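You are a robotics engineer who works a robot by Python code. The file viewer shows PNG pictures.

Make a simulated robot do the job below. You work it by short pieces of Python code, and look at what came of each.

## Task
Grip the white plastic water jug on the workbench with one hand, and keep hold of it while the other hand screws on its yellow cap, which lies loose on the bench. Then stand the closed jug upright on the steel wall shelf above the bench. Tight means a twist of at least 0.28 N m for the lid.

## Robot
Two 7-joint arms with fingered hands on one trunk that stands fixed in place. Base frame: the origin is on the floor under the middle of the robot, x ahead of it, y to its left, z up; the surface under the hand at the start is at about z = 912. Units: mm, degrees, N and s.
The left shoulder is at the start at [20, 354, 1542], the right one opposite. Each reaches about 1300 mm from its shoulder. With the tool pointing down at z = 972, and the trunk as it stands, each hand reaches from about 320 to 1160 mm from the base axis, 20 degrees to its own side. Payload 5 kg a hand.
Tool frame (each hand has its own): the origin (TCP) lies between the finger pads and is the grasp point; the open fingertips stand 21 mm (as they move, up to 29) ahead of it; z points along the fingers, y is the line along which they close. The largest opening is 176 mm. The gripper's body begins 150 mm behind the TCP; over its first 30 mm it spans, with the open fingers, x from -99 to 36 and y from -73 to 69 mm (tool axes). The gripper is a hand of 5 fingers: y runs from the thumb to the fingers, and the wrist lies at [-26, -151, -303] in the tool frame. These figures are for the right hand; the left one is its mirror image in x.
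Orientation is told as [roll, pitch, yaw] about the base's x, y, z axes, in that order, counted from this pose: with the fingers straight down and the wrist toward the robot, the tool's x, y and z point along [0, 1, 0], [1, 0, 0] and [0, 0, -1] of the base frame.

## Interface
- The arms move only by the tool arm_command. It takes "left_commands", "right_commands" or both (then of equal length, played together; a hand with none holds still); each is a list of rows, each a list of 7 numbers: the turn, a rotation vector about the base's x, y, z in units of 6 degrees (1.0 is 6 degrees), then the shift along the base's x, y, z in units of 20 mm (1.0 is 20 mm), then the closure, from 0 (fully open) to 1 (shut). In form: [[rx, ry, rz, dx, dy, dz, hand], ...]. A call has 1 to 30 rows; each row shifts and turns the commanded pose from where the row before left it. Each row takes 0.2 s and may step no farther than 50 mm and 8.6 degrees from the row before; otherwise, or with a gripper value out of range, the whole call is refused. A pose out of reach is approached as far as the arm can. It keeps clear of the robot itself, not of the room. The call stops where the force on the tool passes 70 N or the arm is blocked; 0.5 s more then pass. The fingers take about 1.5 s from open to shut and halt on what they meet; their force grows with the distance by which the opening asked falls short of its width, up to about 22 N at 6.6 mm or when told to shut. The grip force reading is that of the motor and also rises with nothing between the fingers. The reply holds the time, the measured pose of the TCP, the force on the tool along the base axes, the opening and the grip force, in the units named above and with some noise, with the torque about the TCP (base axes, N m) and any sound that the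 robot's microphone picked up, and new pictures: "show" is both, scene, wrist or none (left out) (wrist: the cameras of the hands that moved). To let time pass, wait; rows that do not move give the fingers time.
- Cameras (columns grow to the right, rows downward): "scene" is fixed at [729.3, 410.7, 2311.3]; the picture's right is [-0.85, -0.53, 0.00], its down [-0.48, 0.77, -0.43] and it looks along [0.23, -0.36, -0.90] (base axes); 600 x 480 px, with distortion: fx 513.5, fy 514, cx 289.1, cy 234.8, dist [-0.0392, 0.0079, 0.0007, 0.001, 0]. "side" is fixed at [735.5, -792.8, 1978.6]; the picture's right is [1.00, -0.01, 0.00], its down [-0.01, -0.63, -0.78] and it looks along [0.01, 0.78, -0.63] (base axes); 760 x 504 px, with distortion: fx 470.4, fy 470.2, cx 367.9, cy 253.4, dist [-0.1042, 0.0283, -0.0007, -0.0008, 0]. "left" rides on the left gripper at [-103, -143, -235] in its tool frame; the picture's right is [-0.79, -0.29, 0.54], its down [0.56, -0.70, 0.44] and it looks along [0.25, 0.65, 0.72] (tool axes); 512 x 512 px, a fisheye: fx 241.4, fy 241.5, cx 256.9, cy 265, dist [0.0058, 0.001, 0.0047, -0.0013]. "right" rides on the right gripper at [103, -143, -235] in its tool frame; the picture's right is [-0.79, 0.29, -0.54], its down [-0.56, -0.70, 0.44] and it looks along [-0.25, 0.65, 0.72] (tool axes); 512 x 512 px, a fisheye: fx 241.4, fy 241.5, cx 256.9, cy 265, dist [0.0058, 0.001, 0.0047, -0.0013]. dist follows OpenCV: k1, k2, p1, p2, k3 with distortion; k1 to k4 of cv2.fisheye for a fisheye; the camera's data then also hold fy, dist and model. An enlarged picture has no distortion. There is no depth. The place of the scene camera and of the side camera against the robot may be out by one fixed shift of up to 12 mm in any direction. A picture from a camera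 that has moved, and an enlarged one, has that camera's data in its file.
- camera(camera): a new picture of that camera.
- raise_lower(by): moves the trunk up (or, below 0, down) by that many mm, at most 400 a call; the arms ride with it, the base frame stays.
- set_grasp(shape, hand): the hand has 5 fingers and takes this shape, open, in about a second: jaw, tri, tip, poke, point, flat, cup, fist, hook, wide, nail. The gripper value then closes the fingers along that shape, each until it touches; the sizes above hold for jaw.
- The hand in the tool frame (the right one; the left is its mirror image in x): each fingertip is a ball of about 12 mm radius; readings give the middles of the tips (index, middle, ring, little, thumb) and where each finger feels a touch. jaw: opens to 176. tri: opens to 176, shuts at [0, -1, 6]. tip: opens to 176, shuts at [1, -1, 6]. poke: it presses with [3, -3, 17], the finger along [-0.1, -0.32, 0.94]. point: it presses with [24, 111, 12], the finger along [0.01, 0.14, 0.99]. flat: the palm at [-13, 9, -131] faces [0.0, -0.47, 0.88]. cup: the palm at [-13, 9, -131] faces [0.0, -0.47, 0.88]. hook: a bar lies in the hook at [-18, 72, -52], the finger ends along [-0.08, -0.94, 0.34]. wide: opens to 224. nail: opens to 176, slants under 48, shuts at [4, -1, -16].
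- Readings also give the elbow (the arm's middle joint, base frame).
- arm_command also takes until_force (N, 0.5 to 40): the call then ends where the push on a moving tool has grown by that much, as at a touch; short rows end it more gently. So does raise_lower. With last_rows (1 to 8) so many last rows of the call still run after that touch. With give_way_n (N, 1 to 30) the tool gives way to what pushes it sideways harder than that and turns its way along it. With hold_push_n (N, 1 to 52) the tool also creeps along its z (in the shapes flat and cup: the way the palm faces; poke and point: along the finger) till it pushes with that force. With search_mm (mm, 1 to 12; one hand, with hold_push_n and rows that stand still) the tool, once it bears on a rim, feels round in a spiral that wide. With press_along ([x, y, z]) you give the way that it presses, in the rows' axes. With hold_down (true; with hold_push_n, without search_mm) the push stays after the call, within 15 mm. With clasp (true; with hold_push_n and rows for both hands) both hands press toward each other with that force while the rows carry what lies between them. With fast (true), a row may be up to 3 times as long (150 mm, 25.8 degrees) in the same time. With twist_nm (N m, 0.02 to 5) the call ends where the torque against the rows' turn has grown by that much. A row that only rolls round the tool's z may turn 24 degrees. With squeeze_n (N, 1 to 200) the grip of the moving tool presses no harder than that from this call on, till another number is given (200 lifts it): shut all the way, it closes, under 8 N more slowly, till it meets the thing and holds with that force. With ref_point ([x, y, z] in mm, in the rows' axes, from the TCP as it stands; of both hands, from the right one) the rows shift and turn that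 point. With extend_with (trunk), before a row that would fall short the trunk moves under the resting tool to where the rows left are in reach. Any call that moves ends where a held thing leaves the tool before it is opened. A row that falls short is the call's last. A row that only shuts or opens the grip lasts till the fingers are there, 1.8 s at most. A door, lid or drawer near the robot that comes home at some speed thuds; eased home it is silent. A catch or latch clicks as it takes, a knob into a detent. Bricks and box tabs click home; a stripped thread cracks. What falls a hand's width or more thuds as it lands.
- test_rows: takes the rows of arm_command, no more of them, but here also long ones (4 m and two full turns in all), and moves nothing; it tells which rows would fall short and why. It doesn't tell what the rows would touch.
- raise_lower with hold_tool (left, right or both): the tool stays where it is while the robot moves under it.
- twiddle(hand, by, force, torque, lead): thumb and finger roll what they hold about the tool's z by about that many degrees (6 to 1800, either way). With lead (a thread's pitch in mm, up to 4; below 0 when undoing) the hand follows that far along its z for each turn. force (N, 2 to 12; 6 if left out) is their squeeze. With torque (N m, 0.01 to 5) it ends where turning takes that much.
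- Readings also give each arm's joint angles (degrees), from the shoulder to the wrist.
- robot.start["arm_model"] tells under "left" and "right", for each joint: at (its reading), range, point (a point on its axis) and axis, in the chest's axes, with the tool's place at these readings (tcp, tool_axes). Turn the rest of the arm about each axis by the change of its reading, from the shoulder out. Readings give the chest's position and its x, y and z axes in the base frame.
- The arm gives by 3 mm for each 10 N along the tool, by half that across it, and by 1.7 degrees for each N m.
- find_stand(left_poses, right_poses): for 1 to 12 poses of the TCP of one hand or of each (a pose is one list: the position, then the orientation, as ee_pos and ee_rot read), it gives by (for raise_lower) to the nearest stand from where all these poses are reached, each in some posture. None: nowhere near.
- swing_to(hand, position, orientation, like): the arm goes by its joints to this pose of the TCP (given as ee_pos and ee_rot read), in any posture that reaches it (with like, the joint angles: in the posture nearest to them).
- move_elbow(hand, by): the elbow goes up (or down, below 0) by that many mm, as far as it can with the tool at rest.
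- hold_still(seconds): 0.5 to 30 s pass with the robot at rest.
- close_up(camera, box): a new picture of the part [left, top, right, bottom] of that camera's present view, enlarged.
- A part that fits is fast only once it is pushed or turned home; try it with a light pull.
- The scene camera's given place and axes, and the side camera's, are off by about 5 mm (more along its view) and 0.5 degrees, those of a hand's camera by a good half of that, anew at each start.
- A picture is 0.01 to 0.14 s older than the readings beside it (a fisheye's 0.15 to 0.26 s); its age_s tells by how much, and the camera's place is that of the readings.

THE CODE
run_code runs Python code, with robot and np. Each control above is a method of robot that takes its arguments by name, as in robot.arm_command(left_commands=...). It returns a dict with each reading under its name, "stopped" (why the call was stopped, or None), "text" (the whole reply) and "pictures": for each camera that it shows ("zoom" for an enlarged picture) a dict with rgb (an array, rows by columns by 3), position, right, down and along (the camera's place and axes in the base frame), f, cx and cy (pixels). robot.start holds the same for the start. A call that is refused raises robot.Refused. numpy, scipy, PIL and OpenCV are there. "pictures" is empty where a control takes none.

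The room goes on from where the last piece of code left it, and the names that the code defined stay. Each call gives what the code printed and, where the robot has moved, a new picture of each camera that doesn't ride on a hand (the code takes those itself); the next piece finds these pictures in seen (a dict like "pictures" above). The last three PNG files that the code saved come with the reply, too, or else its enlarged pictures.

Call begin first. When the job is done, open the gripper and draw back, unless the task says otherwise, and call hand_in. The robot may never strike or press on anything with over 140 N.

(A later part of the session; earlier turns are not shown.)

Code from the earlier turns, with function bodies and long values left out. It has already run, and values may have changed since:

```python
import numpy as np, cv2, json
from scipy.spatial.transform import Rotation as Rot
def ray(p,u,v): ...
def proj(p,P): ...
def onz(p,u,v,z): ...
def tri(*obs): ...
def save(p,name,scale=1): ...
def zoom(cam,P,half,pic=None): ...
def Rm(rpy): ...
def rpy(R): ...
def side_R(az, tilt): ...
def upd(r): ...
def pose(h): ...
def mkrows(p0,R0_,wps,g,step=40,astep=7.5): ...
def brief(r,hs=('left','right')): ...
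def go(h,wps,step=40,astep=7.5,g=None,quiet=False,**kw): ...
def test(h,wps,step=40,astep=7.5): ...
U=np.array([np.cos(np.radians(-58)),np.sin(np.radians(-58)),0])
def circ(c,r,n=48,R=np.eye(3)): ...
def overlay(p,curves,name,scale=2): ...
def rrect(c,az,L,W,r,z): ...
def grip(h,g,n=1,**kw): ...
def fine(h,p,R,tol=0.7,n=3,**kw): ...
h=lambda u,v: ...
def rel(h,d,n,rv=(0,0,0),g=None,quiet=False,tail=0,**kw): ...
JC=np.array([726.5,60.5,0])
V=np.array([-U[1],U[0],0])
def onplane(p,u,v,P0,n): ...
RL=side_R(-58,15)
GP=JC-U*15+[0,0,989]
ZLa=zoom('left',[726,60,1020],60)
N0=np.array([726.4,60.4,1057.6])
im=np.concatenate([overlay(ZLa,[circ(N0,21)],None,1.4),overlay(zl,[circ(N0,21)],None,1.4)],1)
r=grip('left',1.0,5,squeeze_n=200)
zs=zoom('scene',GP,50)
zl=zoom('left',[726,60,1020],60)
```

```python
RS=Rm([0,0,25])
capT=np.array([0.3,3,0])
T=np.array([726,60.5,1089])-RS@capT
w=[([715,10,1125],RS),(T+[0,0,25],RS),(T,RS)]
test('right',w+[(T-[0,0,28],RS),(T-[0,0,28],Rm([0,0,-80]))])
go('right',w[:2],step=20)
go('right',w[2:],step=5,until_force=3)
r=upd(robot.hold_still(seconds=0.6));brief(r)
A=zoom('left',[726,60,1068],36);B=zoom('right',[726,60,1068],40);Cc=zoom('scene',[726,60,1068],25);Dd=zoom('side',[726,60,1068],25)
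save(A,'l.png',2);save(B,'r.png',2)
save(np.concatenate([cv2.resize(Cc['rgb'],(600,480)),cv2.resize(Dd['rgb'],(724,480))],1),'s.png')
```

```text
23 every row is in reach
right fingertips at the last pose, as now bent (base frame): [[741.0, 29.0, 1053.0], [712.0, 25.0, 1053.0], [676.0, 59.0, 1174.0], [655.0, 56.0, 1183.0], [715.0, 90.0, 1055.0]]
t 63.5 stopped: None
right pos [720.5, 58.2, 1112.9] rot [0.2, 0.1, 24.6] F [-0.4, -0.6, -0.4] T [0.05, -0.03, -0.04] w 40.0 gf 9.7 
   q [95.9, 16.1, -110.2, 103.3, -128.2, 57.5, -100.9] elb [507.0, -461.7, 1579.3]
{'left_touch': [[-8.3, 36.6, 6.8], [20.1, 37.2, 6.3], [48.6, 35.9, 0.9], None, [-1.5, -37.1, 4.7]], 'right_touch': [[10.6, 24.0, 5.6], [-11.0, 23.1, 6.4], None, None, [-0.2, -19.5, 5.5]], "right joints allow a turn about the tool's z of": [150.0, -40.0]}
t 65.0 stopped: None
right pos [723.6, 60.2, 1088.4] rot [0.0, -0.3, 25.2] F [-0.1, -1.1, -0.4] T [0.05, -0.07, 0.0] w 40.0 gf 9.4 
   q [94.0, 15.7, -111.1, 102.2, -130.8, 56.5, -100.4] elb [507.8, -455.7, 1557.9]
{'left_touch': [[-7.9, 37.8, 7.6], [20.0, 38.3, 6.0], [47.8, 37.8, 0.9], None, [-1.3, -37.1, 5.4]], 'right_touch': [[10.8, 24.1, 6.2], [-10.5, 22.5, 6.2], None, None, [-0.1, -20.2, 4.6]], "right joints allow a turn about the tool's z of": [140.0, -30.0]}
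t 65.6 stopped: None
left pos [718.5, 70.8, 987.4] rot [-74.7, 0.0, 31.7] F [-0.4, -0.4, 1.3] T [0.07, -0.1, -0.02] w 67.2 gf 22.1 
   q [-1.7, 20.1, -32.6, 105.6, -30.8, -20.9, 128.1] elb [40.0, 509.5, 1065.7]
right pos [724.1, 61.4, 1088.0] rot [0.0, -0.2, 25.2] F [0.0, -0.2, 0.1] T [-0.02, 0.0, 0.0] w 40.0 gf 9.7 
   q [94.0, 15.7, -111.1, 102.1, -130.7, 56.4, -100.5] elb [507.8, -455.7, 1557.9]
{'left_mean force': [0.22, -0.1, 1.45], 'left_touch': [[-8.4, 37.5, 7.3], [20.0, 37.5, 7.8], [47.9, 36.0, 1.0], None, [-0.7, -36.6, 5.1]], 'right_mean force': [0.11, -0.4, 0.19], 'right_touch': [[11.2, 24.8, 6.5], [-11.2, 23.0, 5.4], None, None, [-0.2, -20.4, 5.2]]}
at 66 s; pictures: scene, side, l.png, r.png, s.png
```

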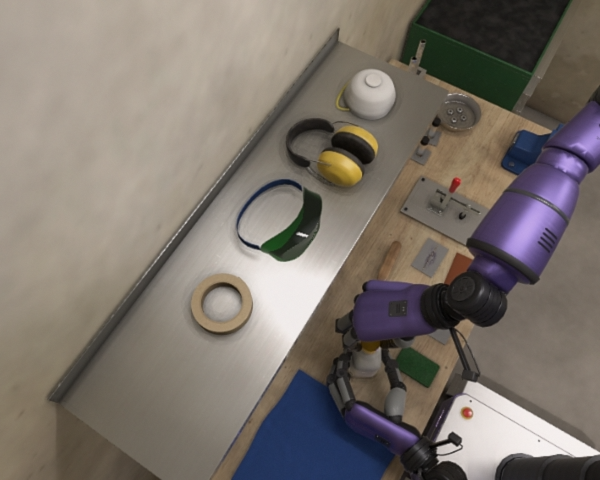

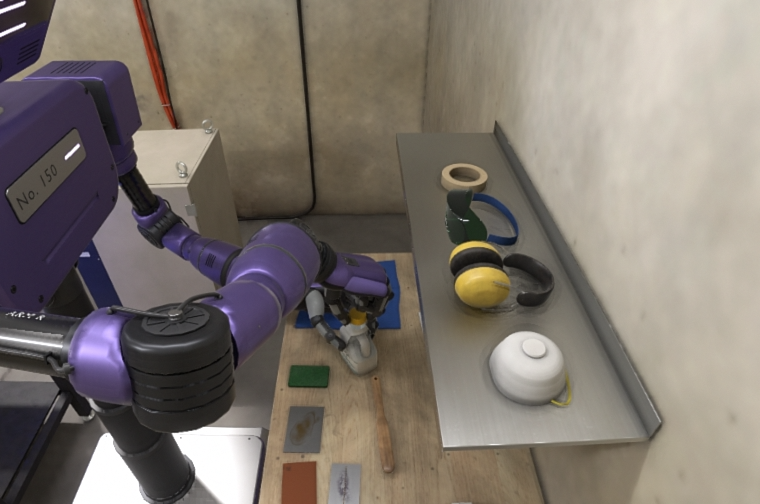

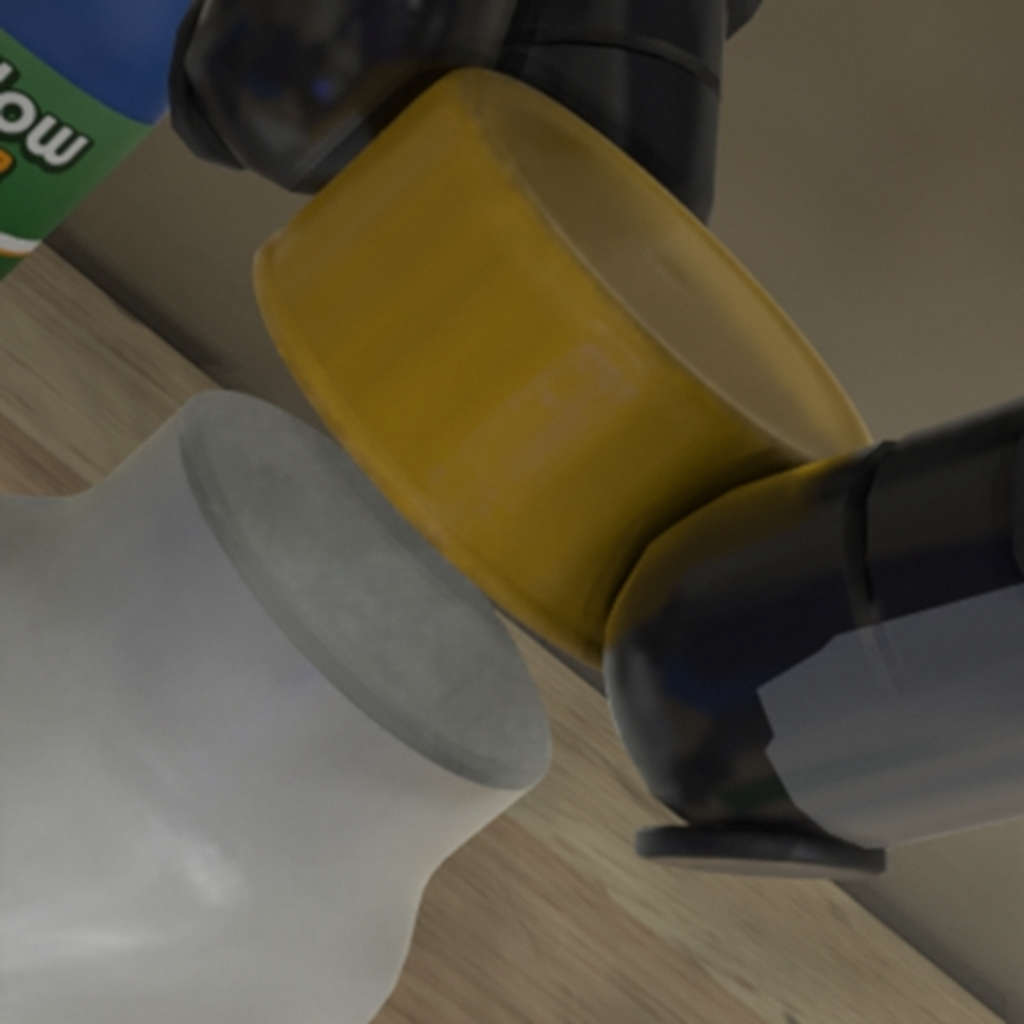

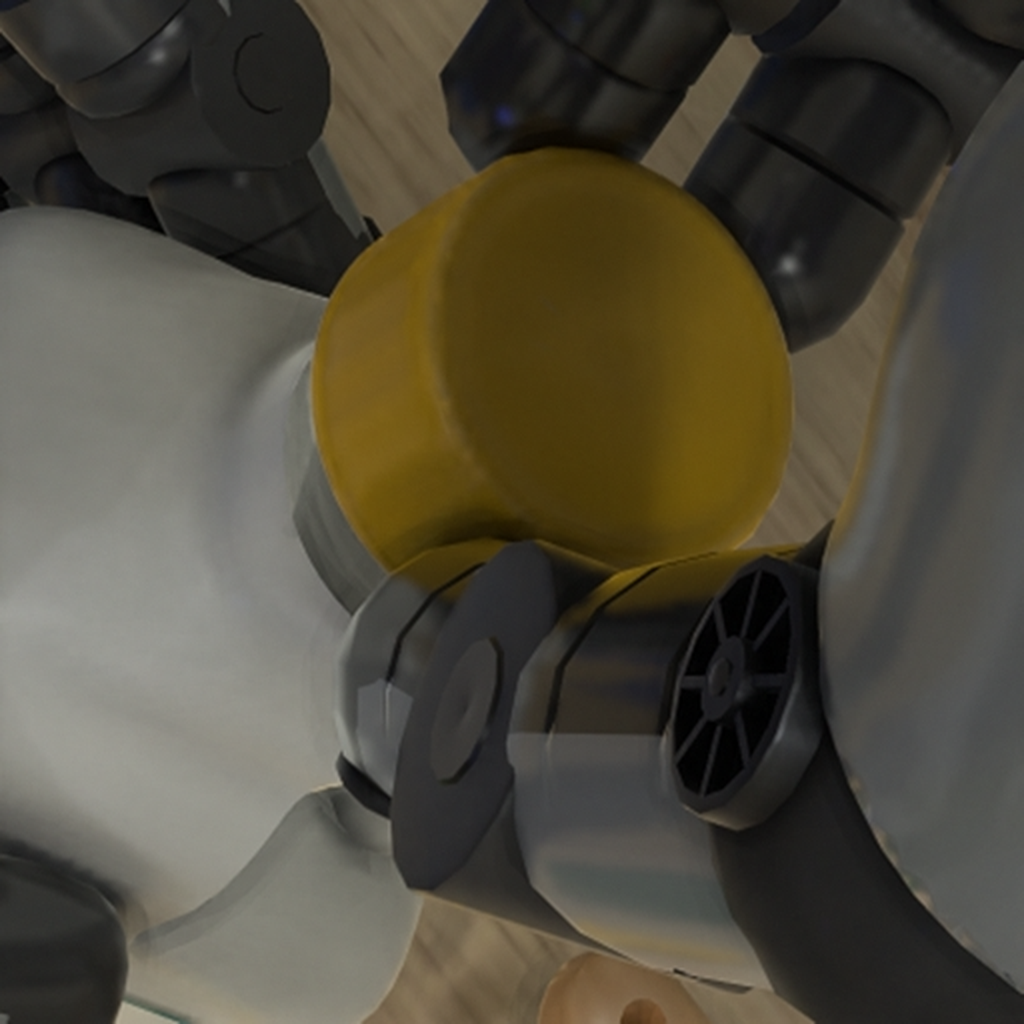

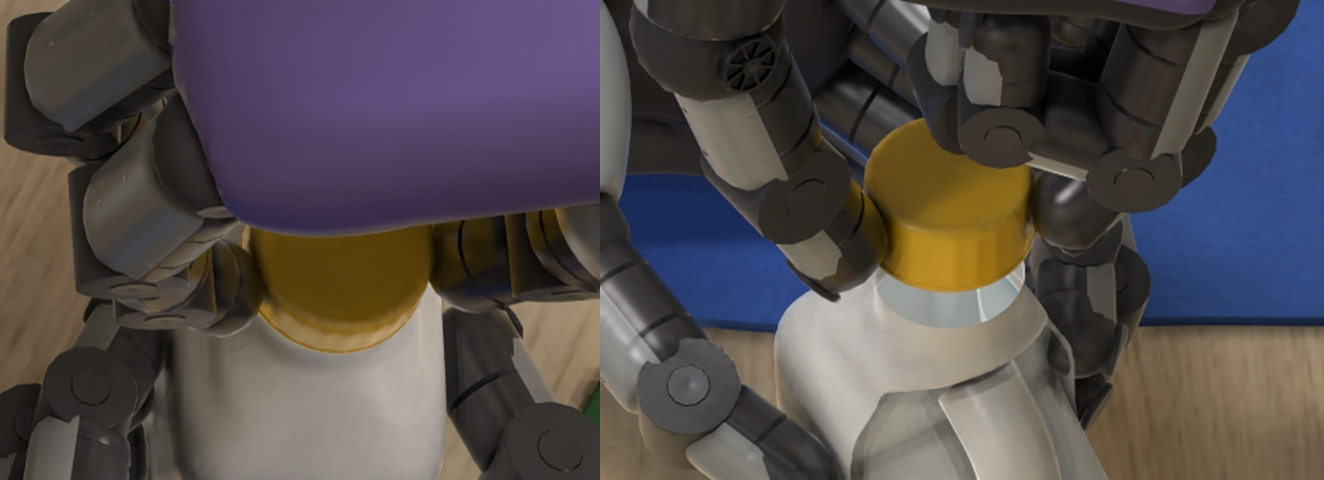

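```python
from scipy.optimize import least_squares
from scipy.spatial import ConvexHull
def H2(pts,s=2): return (np.array(pts,float)+.5)/s-.5
def polyd(P,poly):
    a=poly[:-1];b=poly[1:];ab=b-a
    t=np.clip(((P[:,None]-a)*ab).sum(2)/(ab*ab).sum(1),0,1)
    d=P[:,None]-(a+t[...,None]*ab);n=np.linalg.norm(d,axis=2);i=n.argmin(1)
    ins=np.array([cv2.pointPolygonTest(poly.astype(np.float32),(float(x),float(y)),False) for x,y in P])
    return -n.min(1)*np.where(ins==0,1,ins)
def capmodel(c,tx,ty,r=23.2,hh=23.5):
    R=Rot.from_rotvec([tx,ty,0],degrees=True).as_matrix()
    return [circ(np.array(c)+R@[0,0,z],rr,72,R) for z,rr in ((0,r),(hh-2,r-.4),(hh-.6,r-1.0),(hh,r-2.2))]
def hull(p,cs):
    uv=proj(p,np.concatenate(cs));v=ConvexHull(uv).vertices;return uv[np.append(v,v[0])]
neckA=H2([(178,430),(186,405),(215,390),(270,404),(500,615),(535,680),(552,745),(540,778),(505,789),(450,770),(380,724),(300,650),(230,555),(190,480)])
neckB=H2([(305,455),(298,485),(295,515),(312,562),(348,610)])
sD=Dd['rgb'].shape[1]/724
neckD=(np.array([(878,278),(885,300),(915,321),(955,327),(1000,315),(1024,285)])-[600,0])*sD
def mask(p):
    hsv=cv2.cvtColor(np.ascontiguousarray(p['rgb']),cv2.COLOR_RGB2HSV)
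    return ((hsv[...,0]>14)&(hsv[...,0]<30)&(hsv[...,1]>130)&(hsv[...,2]>60)).astype(np.uint8)
capA=H2([(254,262),(259,305),(290,372),(340,443),(400,513),(470,583),(540,635),(595,667),(470,68),(520,82),(600,131),(700,219),(790,319),(860,420),(270,236),(350,156),(440,78)])
capB=H2([(313,390),(320,325),(345,275),(385,235),(430,205),(475,174),(550,147),(620,157),(690,193),(750,260),(785,335),(793,410),(782,480),(745,540),(320,450),(345,515),(380,562)])
capD=(np.array([(893,272),(915,285),(955,292),(1000,280),(1026,255),(866,180),(880,143),(915,121)])-[600,0])*sD
def fitneck(p,pts,z=1057.):
    f=lambda x:polyd(pts,proj(p,circ([x[0],x[1],z],x[2] if len(x)>2 else 20.8,90)))
    s=least_squares(f,[726,60.5,20.8] if p is A else [726,60.5],diff_step=1e-4);return s.x,np.abs(s.fun).mean()
views=[];
for p,n,c in((A,neckA,capA),(B,neckB,capB),(Dd,neckD,capD)):
    x,e=fitneck(p,n);print(x,e)
    q=dict(p);q['position']=p['position']+np.array([726-x[0],60.5-x[1],0]);views.append((q,c))
def f(x):
    cs=capmodel(x[:3],x[3],x[4],x[5],x[6])
    return np.concatenate([polyd(c,hull(q,cs))*np.linalg.norm(q['position']-x[:3])/q['f'] for q,c in views])
s=least_squares(f,[726,60.5,1068,0.1,0.1,23.2,23.5],x_scale=1,jac='3-point');print(s.x,np.abs(s.fun).mean())
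cs=capmodel(s.x[:3],*s.x[3:]);cur=[circ([726,60.5,1057],20.8),cs[0],cs[3]]
overlay(views[0][0],cur,'l.png',1.6);overlay(views[1][0],cur,'r.png',1.6);overlay(views[2][0],cur,'s.png',1.4);
```

```text
[723.09  63.19  21.09] 0.4697488251027981
[727.27  61.82] 2.050718174246939
[721.53  59.75] 0.6975978983954682
[ 725.71   65.08 1070.93    0.86    1.57   23.21   22.51] 0.623605504589436
at 66 s; pictures: l.png, r.png, s.png
```

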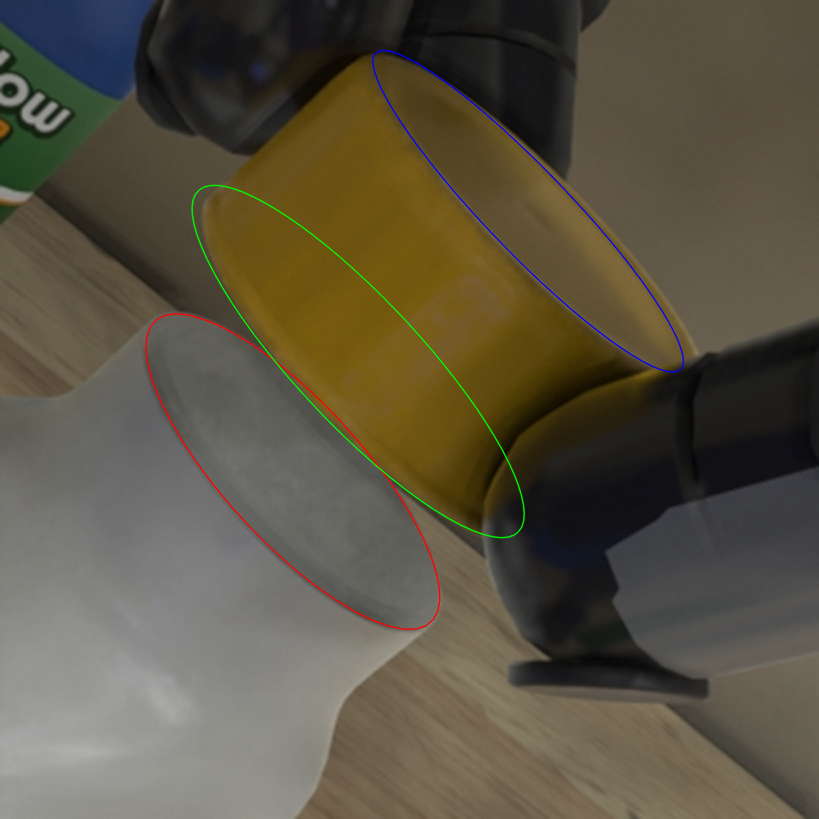

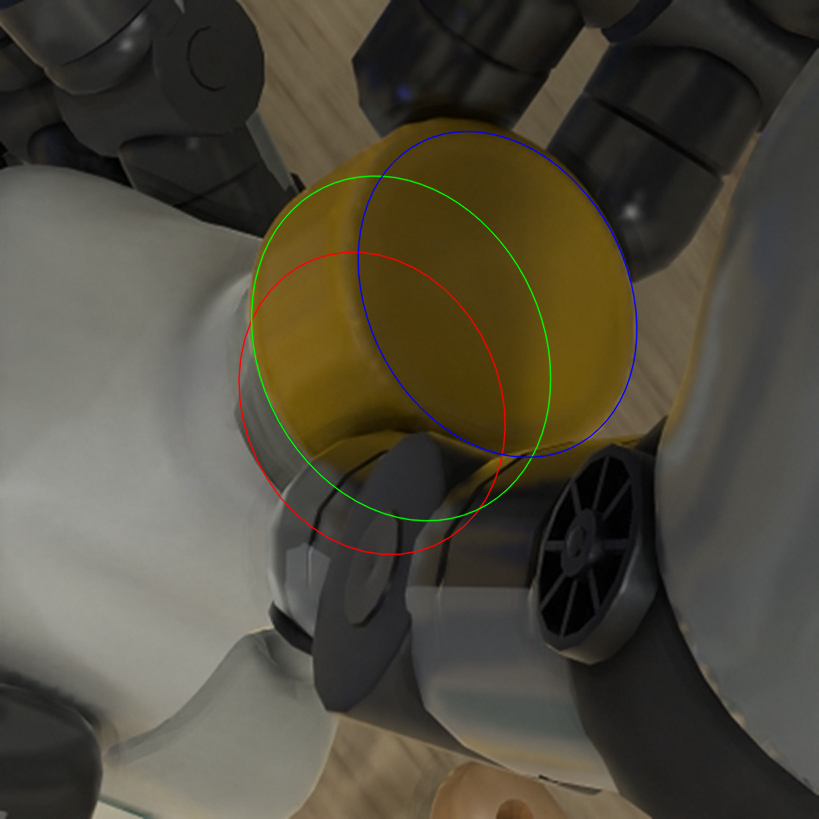

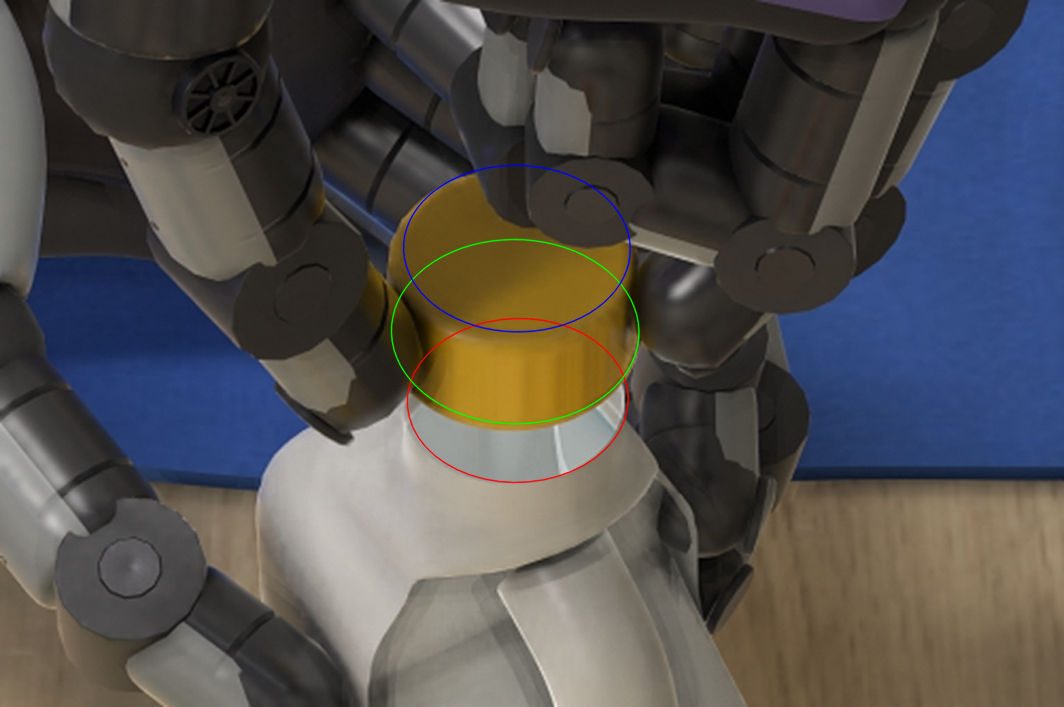

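```python
def fitcap(views,x0,free_size=True):
    def f(x):
        cs=capmodel(x[:3],*x[3:]) if free_size else capmodel(x[:3],x[3],x[4],23.0,22.5)
        return np.concatenate([polyd(c,hull(q,cs))*np.linalg.norm(q['position']-x[:3])/q['f'] for q,c in views])
    s=least_squares(f,x0+([23.2,23.5] if free_size else []),jac='3-point');print(s.x,np.abs(s.fun).mean());return s.x
x=fitcap([views[0],views[2]],[726,60.5,1068,0.1,0.1])
x2=fitcap([views[0],views[2]],[726,60.5,1068,0.1,0.1],False)
d=np.array([726-x[0],60.5-x[1],-9]);print(d)
if np.linalg.norm(d[:2])<6:
    r=rel('right',d,4,tail=2,until_force=3)
A=zoom('left',[726,60,1064],36);B=zoom('right',[726,60,1064],40);Dd=zoom('side',[722,60,1064],22)
save(A,'l.png',2);save(B,'r.png',1.5);save(Dd,'s.png',1.5)
```

```text
[ 726.04   63.46 1071.41   -0.32    0.38   23.46   21.98] 0.13080790467500455
[ 725.98   63.75 1071.08    0.15    0.61] 0.20755808924897434
[-0.04 -2.96 -9.  ]
t 66.8 stopped: stopped in row 4 (right hand): the force on the tool changed by as much as was asked; the commanded pose now lies on the row's line, as far along as the tool got
right pos [724.5, 58.7, 1086.2] rot [0.0, -0.2, 25.2] F [0.3, -0.2, -0.3] T [-0.04, 0.04, -0.01] w 40.0 gf 10.6 
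   q [93.8, 15.8, -111.2, 102.1, -131.0, 56.4, -100.5] elb [509.1, -457.4, 1556.9]
{'left_touch': [[-7.6, 37.3, 7.0], [19.8, 37.6, 7.8], [47.9, 36.1, 1.3], None, [-0.8, -36.8, 4.9]], 'right_touch': [[11.0, 23.7, 5.6], [-11.2, 23.2, 6.2], None, None, [-0.2, -20.2, 5.1]], "right joints allow a turn about the tool's z of": [140.0, -30.0], 'stopped in row 4 (right hand)': "the force on the tool changed by as much as was asked; the commanded pose now lies on the row's line, as far along as the tool got"}
at 67 s; pictures: scene, side, l.png, r.png, s.png
```

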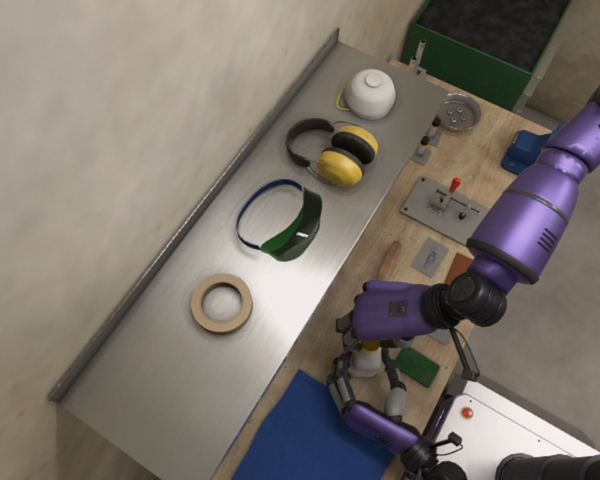

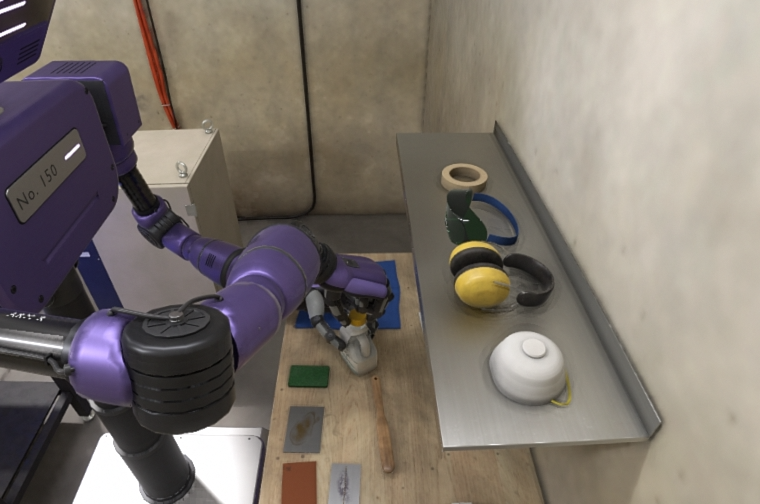

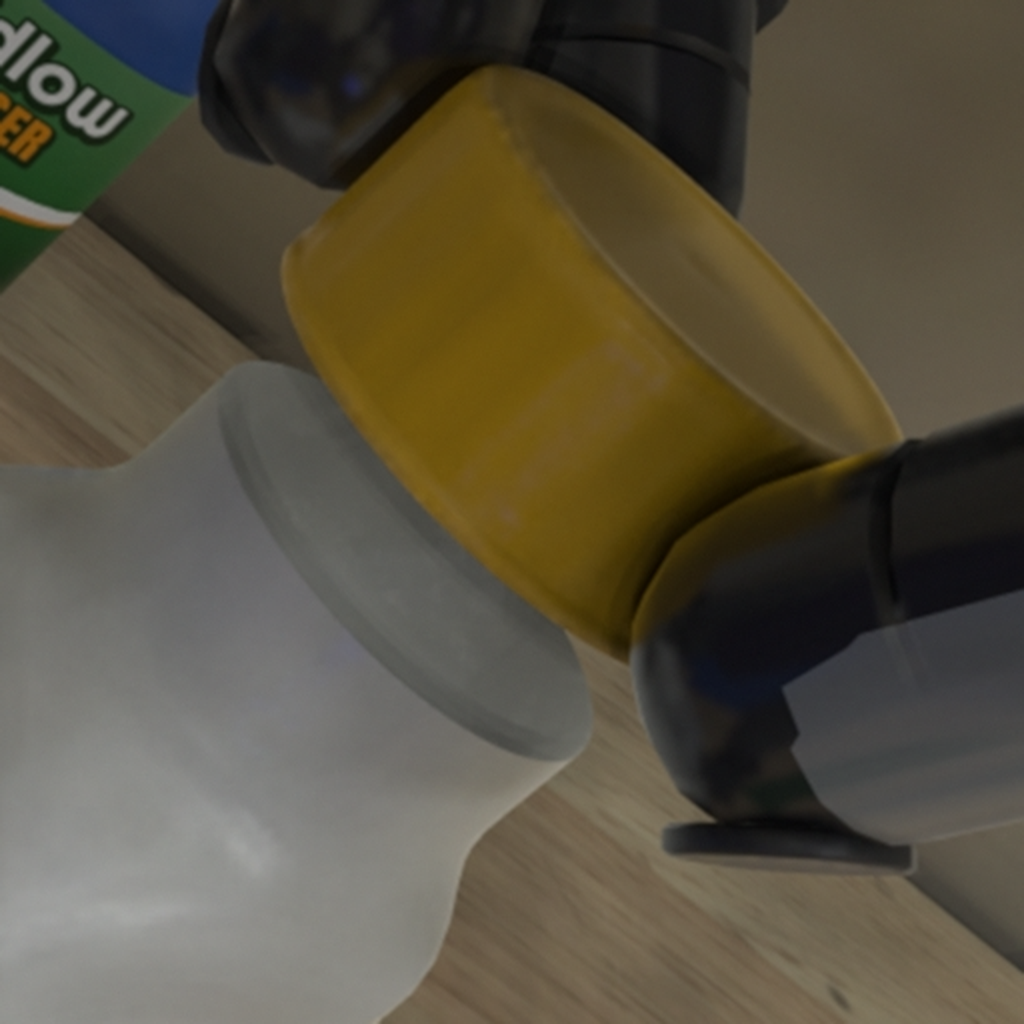

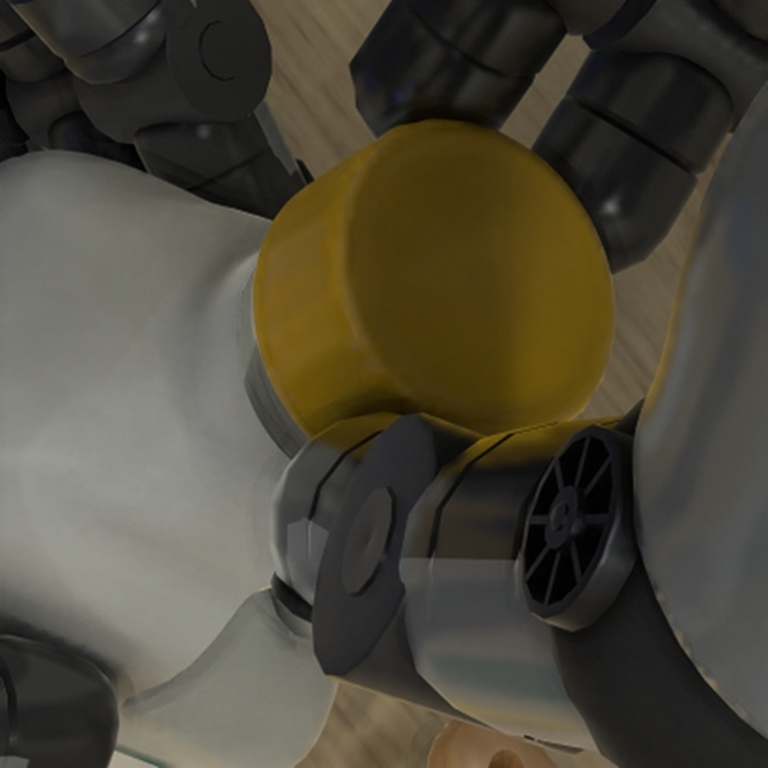

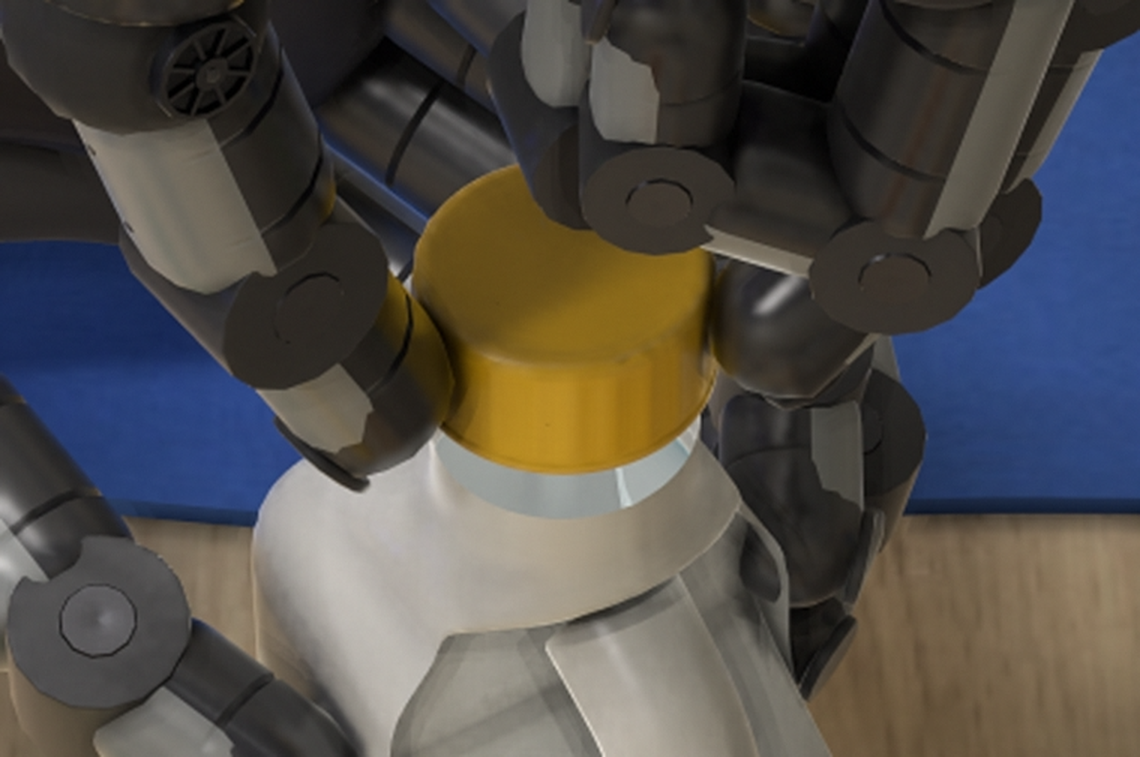

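```python
for i in range(6):
    r=rel('right',[0,0,-1],1,tail=3,quiet=True)
    print(r['stopped'],r['right_ee_pos'],r['right_ee_rot'],'F',r['right_mean force'],'T',r['right_torque'],'LF',r['left_mean force'],r['right_touch'],r['right_grip_width'])
    if r['right_mean force'][2]>3.5: break
A=zoom('left',[726,60,1064],36);Dd=zoom('side',[722,60,1064],22)
save(A,'l.png',1.5);save(Dd,'s.png',1.2)
```

```text
None [724.5, 58.8, 1086.5] [0.0, -0.2, 25.2] F [0.28, -0.42, 0.24] T [0.03, -0.02, -0.02] LF [-0.14, -1.41, -0.07] [[10.9, 24.5, 6.9], [-10.6, 23.1, 6.9], None, None, [0.2, -21.1, 5.7]] 38.8
None [724.2, 58.4, 1085.7] [0.0, -0.2, 25.2] F [0.3, -0.14, 0.23] T [0.01, -0.03, 0.0] LF [-0.05, -1.22, 0.33] [[10.6, 24.3, 5.6], [-10.7, 21.5, 7.2], None, None, [0.4, -21.3, 4.7]] 38.6
None [723.7, 59.2, 1084.1] [0.0, -0.2, 25.2] F [0.32, -0.49, 0.15] T [-0.01, -0.02, 0.02] LF [-0.32, -1.51, 0.16] [[11.2, 24.9, 5.3], [-11.1, 21.5, 6.7], None, None, [0.3, -20.8, 5.1]] 38.6
None [723.5, 59.0, 1082.2] [0.0, -0.2, 25.2] F [0.42, -0.66, -0.28] T [-0.04, -0.03, 0.02] LF [-0.73, -0.39, 0.1] [[11.4, 24.4, 6.6], [-11.3, 22.8, 7.2], None, None, [-0.3, -21.3, 4.9]] 38.6
None [724.6, 59.5, 1082.4] [0.0, -0.2, 25.2] F [0.48, -0.46, -0.09] T [-0.01, -0.01, -0.01] LF [-0.56, -0.06, 0.11] [[10.7, 23.3, 6.7], [-10.9, 21.9, 6.9], None, None, [-0.4, -21.3, 4.6]] 38.5
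None [724.4, 60.5, 1080.3] [0.0, -0.2, 25.2] F [0.22, -0.32, -0.21] T [-0.02, -0.03, 0.02] LF [-0.63, 0.17, 0.01] [[11.0, 24.3, 5.6], [-10.7, 22.3, 6.7], None, None, [-0.2, -19.6, 5.6]] 39.4
at 73 s; pictures: scene, side, l.png, s.png
```

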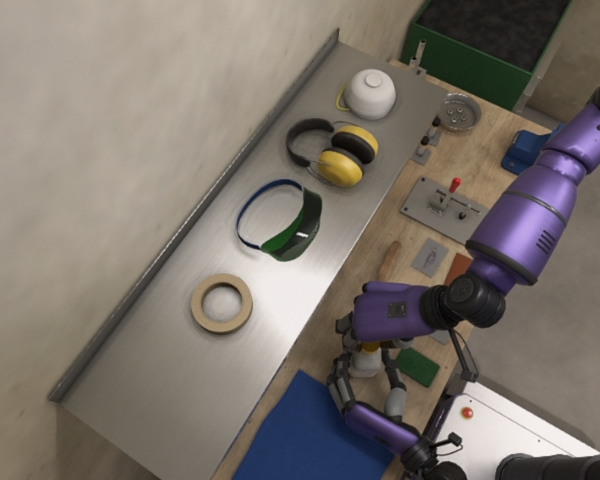

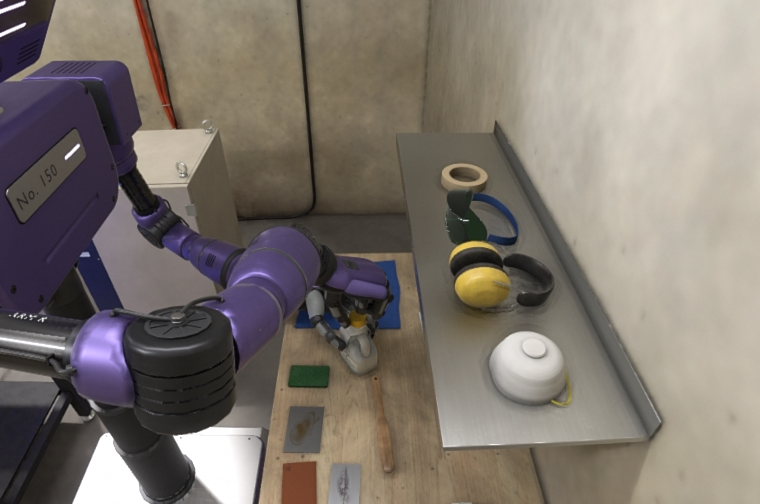

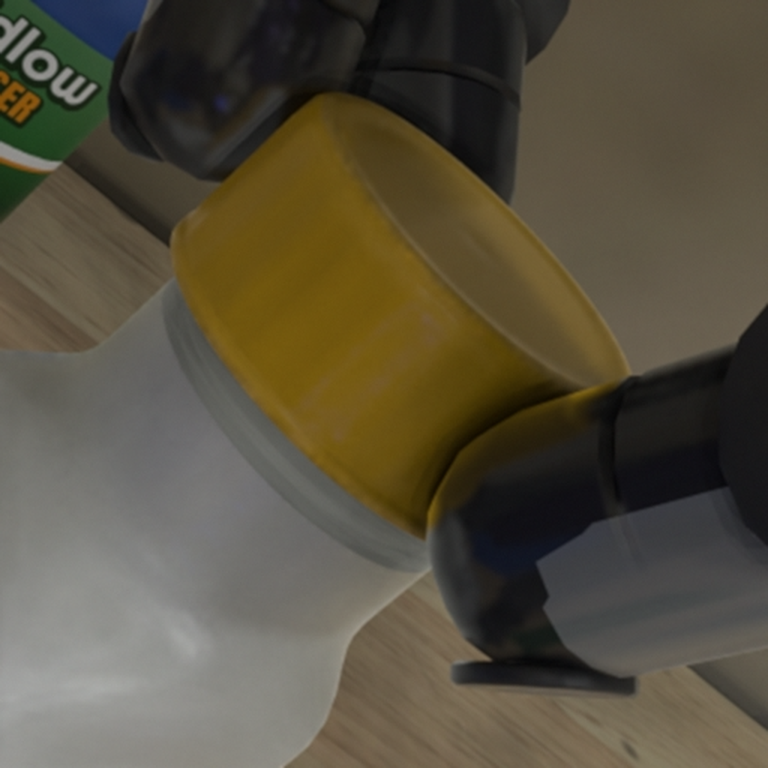

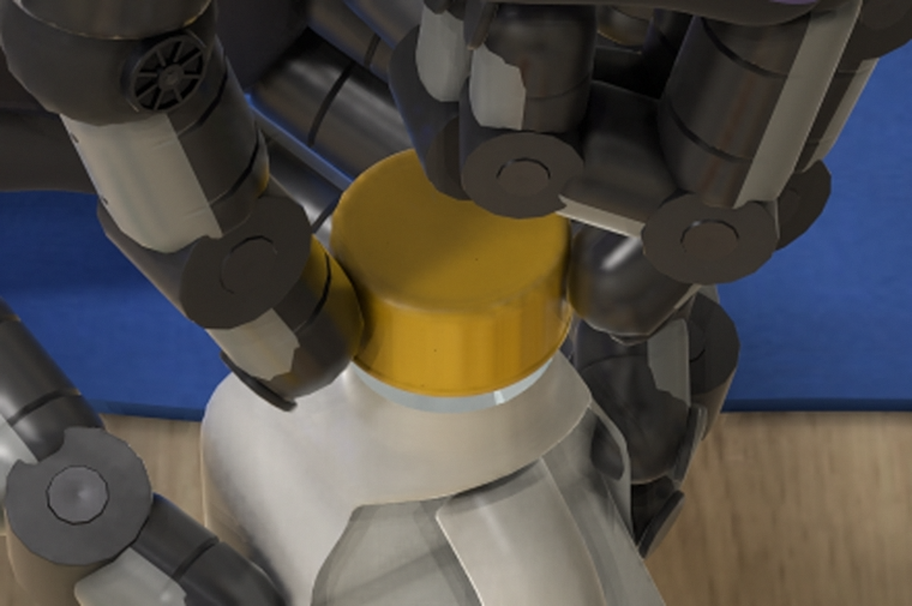

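```python
for i in range(14):
    r=rel('right',[0,0,-1],1,tail=3,quiet=True)
    print(r['stopped'],r['right_ee_pos'],r['right_ee_rot'],'F',r['right_mean force'],'T',r['right_torque'],'LF',r['left_mean force'],r['right_touch'],r['right_grip_width'],[k for k in r if 'sound' in k])
    if r['right_mean force'][2]>3.5: break
A=zoom('left',[726,60,1064],36);Dd=zoom('side',[722,60,1064],22)
save(A,'l.png',1.5);save(Dd,'s.png',1.2)
```

```text
None [723.9, 59.7, 1079.5] [0.0, -0.2, 25.2] F [0.11, 0.06, 0.27] T [-0.01, 0.03, -0.01] LF [-0.99, -0.06, 0.06] [[11.3, 24.0, 6.5], [-11.4, 22.0, 7.1], None, None, [-0.6, -20.6, 5.5]] 39.3 []
None [724.9, 59.4, 1077.9] [0.0, -0.2, 25.2] F [-0.07, -0.36, 0.04] T [0.01, -0.01, 0.02] LF [-0.74, -0.01, 0.18] [[11.1, 24.3, 5.8], [-11.0, 22.2, 6.7], None, None, [-0.3, -20.7, 5.5]] 39.3 []
None [724.4, 59.6, 1076.2] [0.0, -0.2, 25.2] F [0.1, -0.31, -0.1] T [0.0, 0.0, -0.03] LF [-0.84, -0.4, -0.06] [[10.9, 23.5, 6.3], [-11.7, 20.7, 7.3], None, None, [-0.1, -22.3, 5.3]] 39.3 []
None [724.2, 58.7, 1074.6] [0.0, -0.2, 25.2] F [0.49, -0.61, -0.21] T [-0.03, -0.01, 0.04] LF [-0.33, -0.37, 0.18] [[11.9, 24.2, 5.0], [-11.2, 21.9, 6.9], None, None, [0.1, -21.0, 5.4]] 39.3 []
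None [723.7, 58.9, 1075.0] [0.0, -0.2, 25.2] F [0.04, -0.94, -0.02] T [-0.02, 0.01, -0.01] LF [-0.44, 0.42, -0.05] [[11.1, 24.5, 6.6], [-10.3, 21.5, 6.5], None, None, [0.5, -21.3, 5.2]] 39.3 []
None [725.9, 59.8, 1074.1] [0.0, -0.2, 25.2] F [-0.59, -1.26, 0.41] T [0.01, -0.02, 0.0] LF [0.02, 0.41, -0.03] [[11.3, 24.6, 5.8], [-11.1, 22.3, 6.8], None, None, [-0.2, -20.5, 5.2]] 39.3 []
None [724.2, 59.2, 1073.4] [0.0, -0.2, 25.2] F [0.15, -1.33, 0.4] T [-0.02, -0.01, -0.02] LF [-0.02, 0.69, -0.08] [[9.6, 23.3, 6.3], [-10.5, 21.6, 7.5], None, None, [-0.5, -20.9, 5.6]] 39.3 []
None [725.3, 59.3, 1073.3] [0.0, -0.2, 25.2] F [-0.11, -0.76, 0.2] T [0.01, -0.02, -0.01] LF [0.07, 0.25, 0.01] [[10.7, 23.4, 5.4], [-10.2, 22.0, 7.5], None, None, [0.0, -20.1, 5.2]] 39.3 []
None [725.3, 59.6, 1071.3] [0.1, -0.3, 25.2] F [-0.05, -1.76, -0.25] T [0.03, 0.0, 0.02] LF [0.48, 0.8, -0.23] [[11.6, 22.8, 6.5], [-10.9, 22.1, 6.6], None, None, [0.0, -20.4, 4.7]] 39.3 []
None [725.1, 59.9, 1071.2] [0.1, -0.3, 25.1] F [0.72, -2.19, 1.42] T [0.03, -0.04, -0.02] LF [-0.74, 0.99, -0.51] [[11.0, 23.5, 5.6], [-11.2, 22.7, 6.8], None, None, [0.1, -21.1, 5.4]] 38.9 []
None [725.4, 60.0, 1071.0] [-0.1, -0.1, 25.1] F [-0.08, -1.9, 4.83] T [0.06, -0.06, 0.0] LF [-0.07, 0.69, -0.23] [[9.9, 22.6, 6.2], [-11.4, 21.9, 6.9], None, None, [-0.5, -21.0, 5.4]] 38.3 []
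at 83 s; pictures: scene, side, l.png, s.png
```

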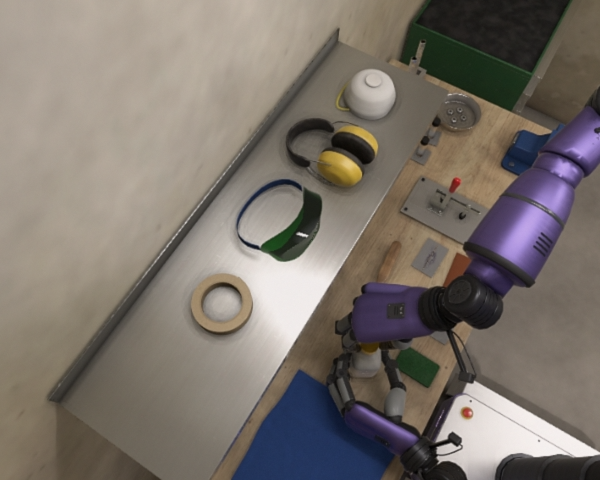

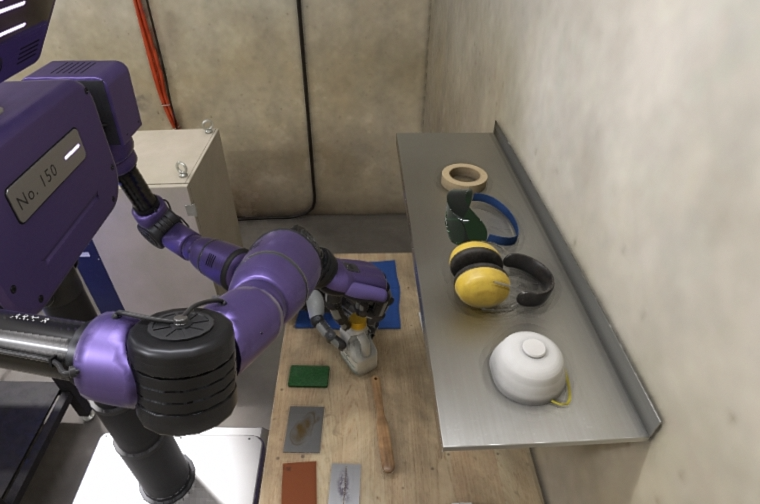

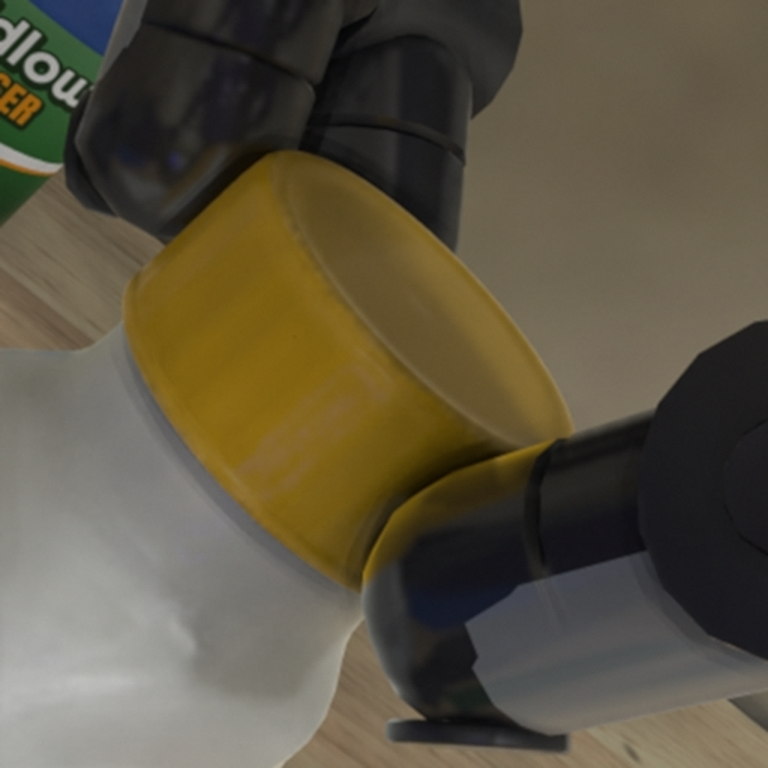

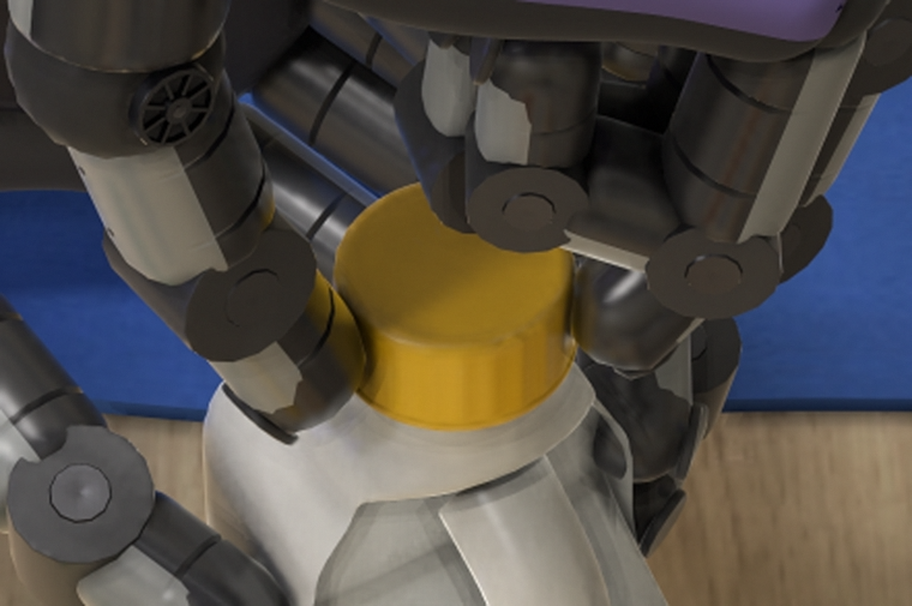

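```python
r=rel('right',[0,-0.6,0],1,tail=3,squeeze_n=16,quiet=True)
def line(r):
    ex={k:v for k,v in r.items() if k not in robot.start and not any(s in k for s in('touch','mean force','joints allow'))}
    print(r['right_ee_pos'],r['right_ee_rot'],'F',r.get('right_mean force',r['right_contact_force']),'T',r['right_torque'],'w',r['right_grip_width'],r['right_gripper_force'],'| L',r['left_ee_pos'],r['left_torque'],r['left_grip_width'],r['stopped'],ex)
line(r)
def turn(deg,per=3,tw=0.35,push=4,off=(0,1.7,0)):
    n=int(round(abs(deg)/per))
    p,R=pose('right')
    rows=[[0,0,-deg/n/6,0,0,0,1.0]]*n+[[0,0,0,0,0,0,1.0]]*2
    r=upd(robot.arm_command(right_commands=rows,twist_nm=tw,hold_push_n=push,ref_point=(R@np.array(off,float)).tolist()))
    line(r);return r
for i in range(6):
    r=turn(15)
    if r['stopped'] or np.hypot(*r['right_contact_force'][:2])>7 or abs(r['right_torque'][2])>0.3: break
print(r['right_touch'])
A=zoom('left',[726,60,1064],36);Dd=zoom('side',[722,60,1064],22)
save(A,'l.png',1.5);save(Dd,'s.png',1.2)
```

```text
[725.7, 59.1, 1070.8] [-0.1, -0.2, 25.1] F [1.23, -1.51, 3.61] T [0.07, -0.09, 0.0] w 37.8 16.0 | L [719.1, 73.4, 988.0] [0.15, -0.1, -0.03] 66.6 None {}
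[724.8, 59.3, 1071.5] [-0.3, -0.2, 10.2] F [0.04, -0.87, 3.67] T [0.01, -0.11, 0.04] w 37.8 15.7 | L [719.2, 73.3, 988.1] [0.12, -0.15, -0.01] 66.6 None {}
[724.7, 59.2, 1071.4] [0.1, -0.3, -4.7] F [-0.52, -1.3, 3.71] T [-0.06, -0.09, -0.01] w 37.0 15.9 | L [719.4, 73.3, 988.1] [0.09, -0.12, -0.07] 66.7 None {}
[724.2, 59.9, 1070.6] [0.1, 0.2, -19.8] F [-0.83, -0.6, 4.4] T [0.04, -0.09, 0.02] w 36.7 16.1 | L [719.2, 73.2, 988.2] [0.09, -0.13, 0.0] 66.7 None {}
[722.8, 61.1, 1070.3] [-0.3, 0.2, -34.8] F [-0.93, -0.59, 3.45] T [-0.02, -0.06, 0.01] w 36.5 15.9 | L [719.1, 73.2, 988.3] [0.09, -0.08, -0.04] 65.7 None {}
[723.2, 61.5, 1070.4] [-0.2, 0.1, -49.6] F [-1.5, 0.17, 2.93] T [0.01, -0.04, 0.06] w 36.5 16.0 | L [719.2, 73.1, 988.4] [0.13, -0.09, -0.01] 65.6 None {}
[724.9, 60.7, 1069.9] [-0.4, 0.0, -64.6] F [-1.82, 0.38, 4.51] T [0.02, -0.07, 0.01] w 36.5 15.9 | L [719.4, 72.9, 988.3] [0.03, -0.08, -0.02] 65.5 None {}
[[11.4, 23.0, 7.4], [-10.9, 21.5, 7.2], None, None, [1.0, -20.8, 4.4]]
at 94 s; pictures: scene, side, l.png, s.png
```

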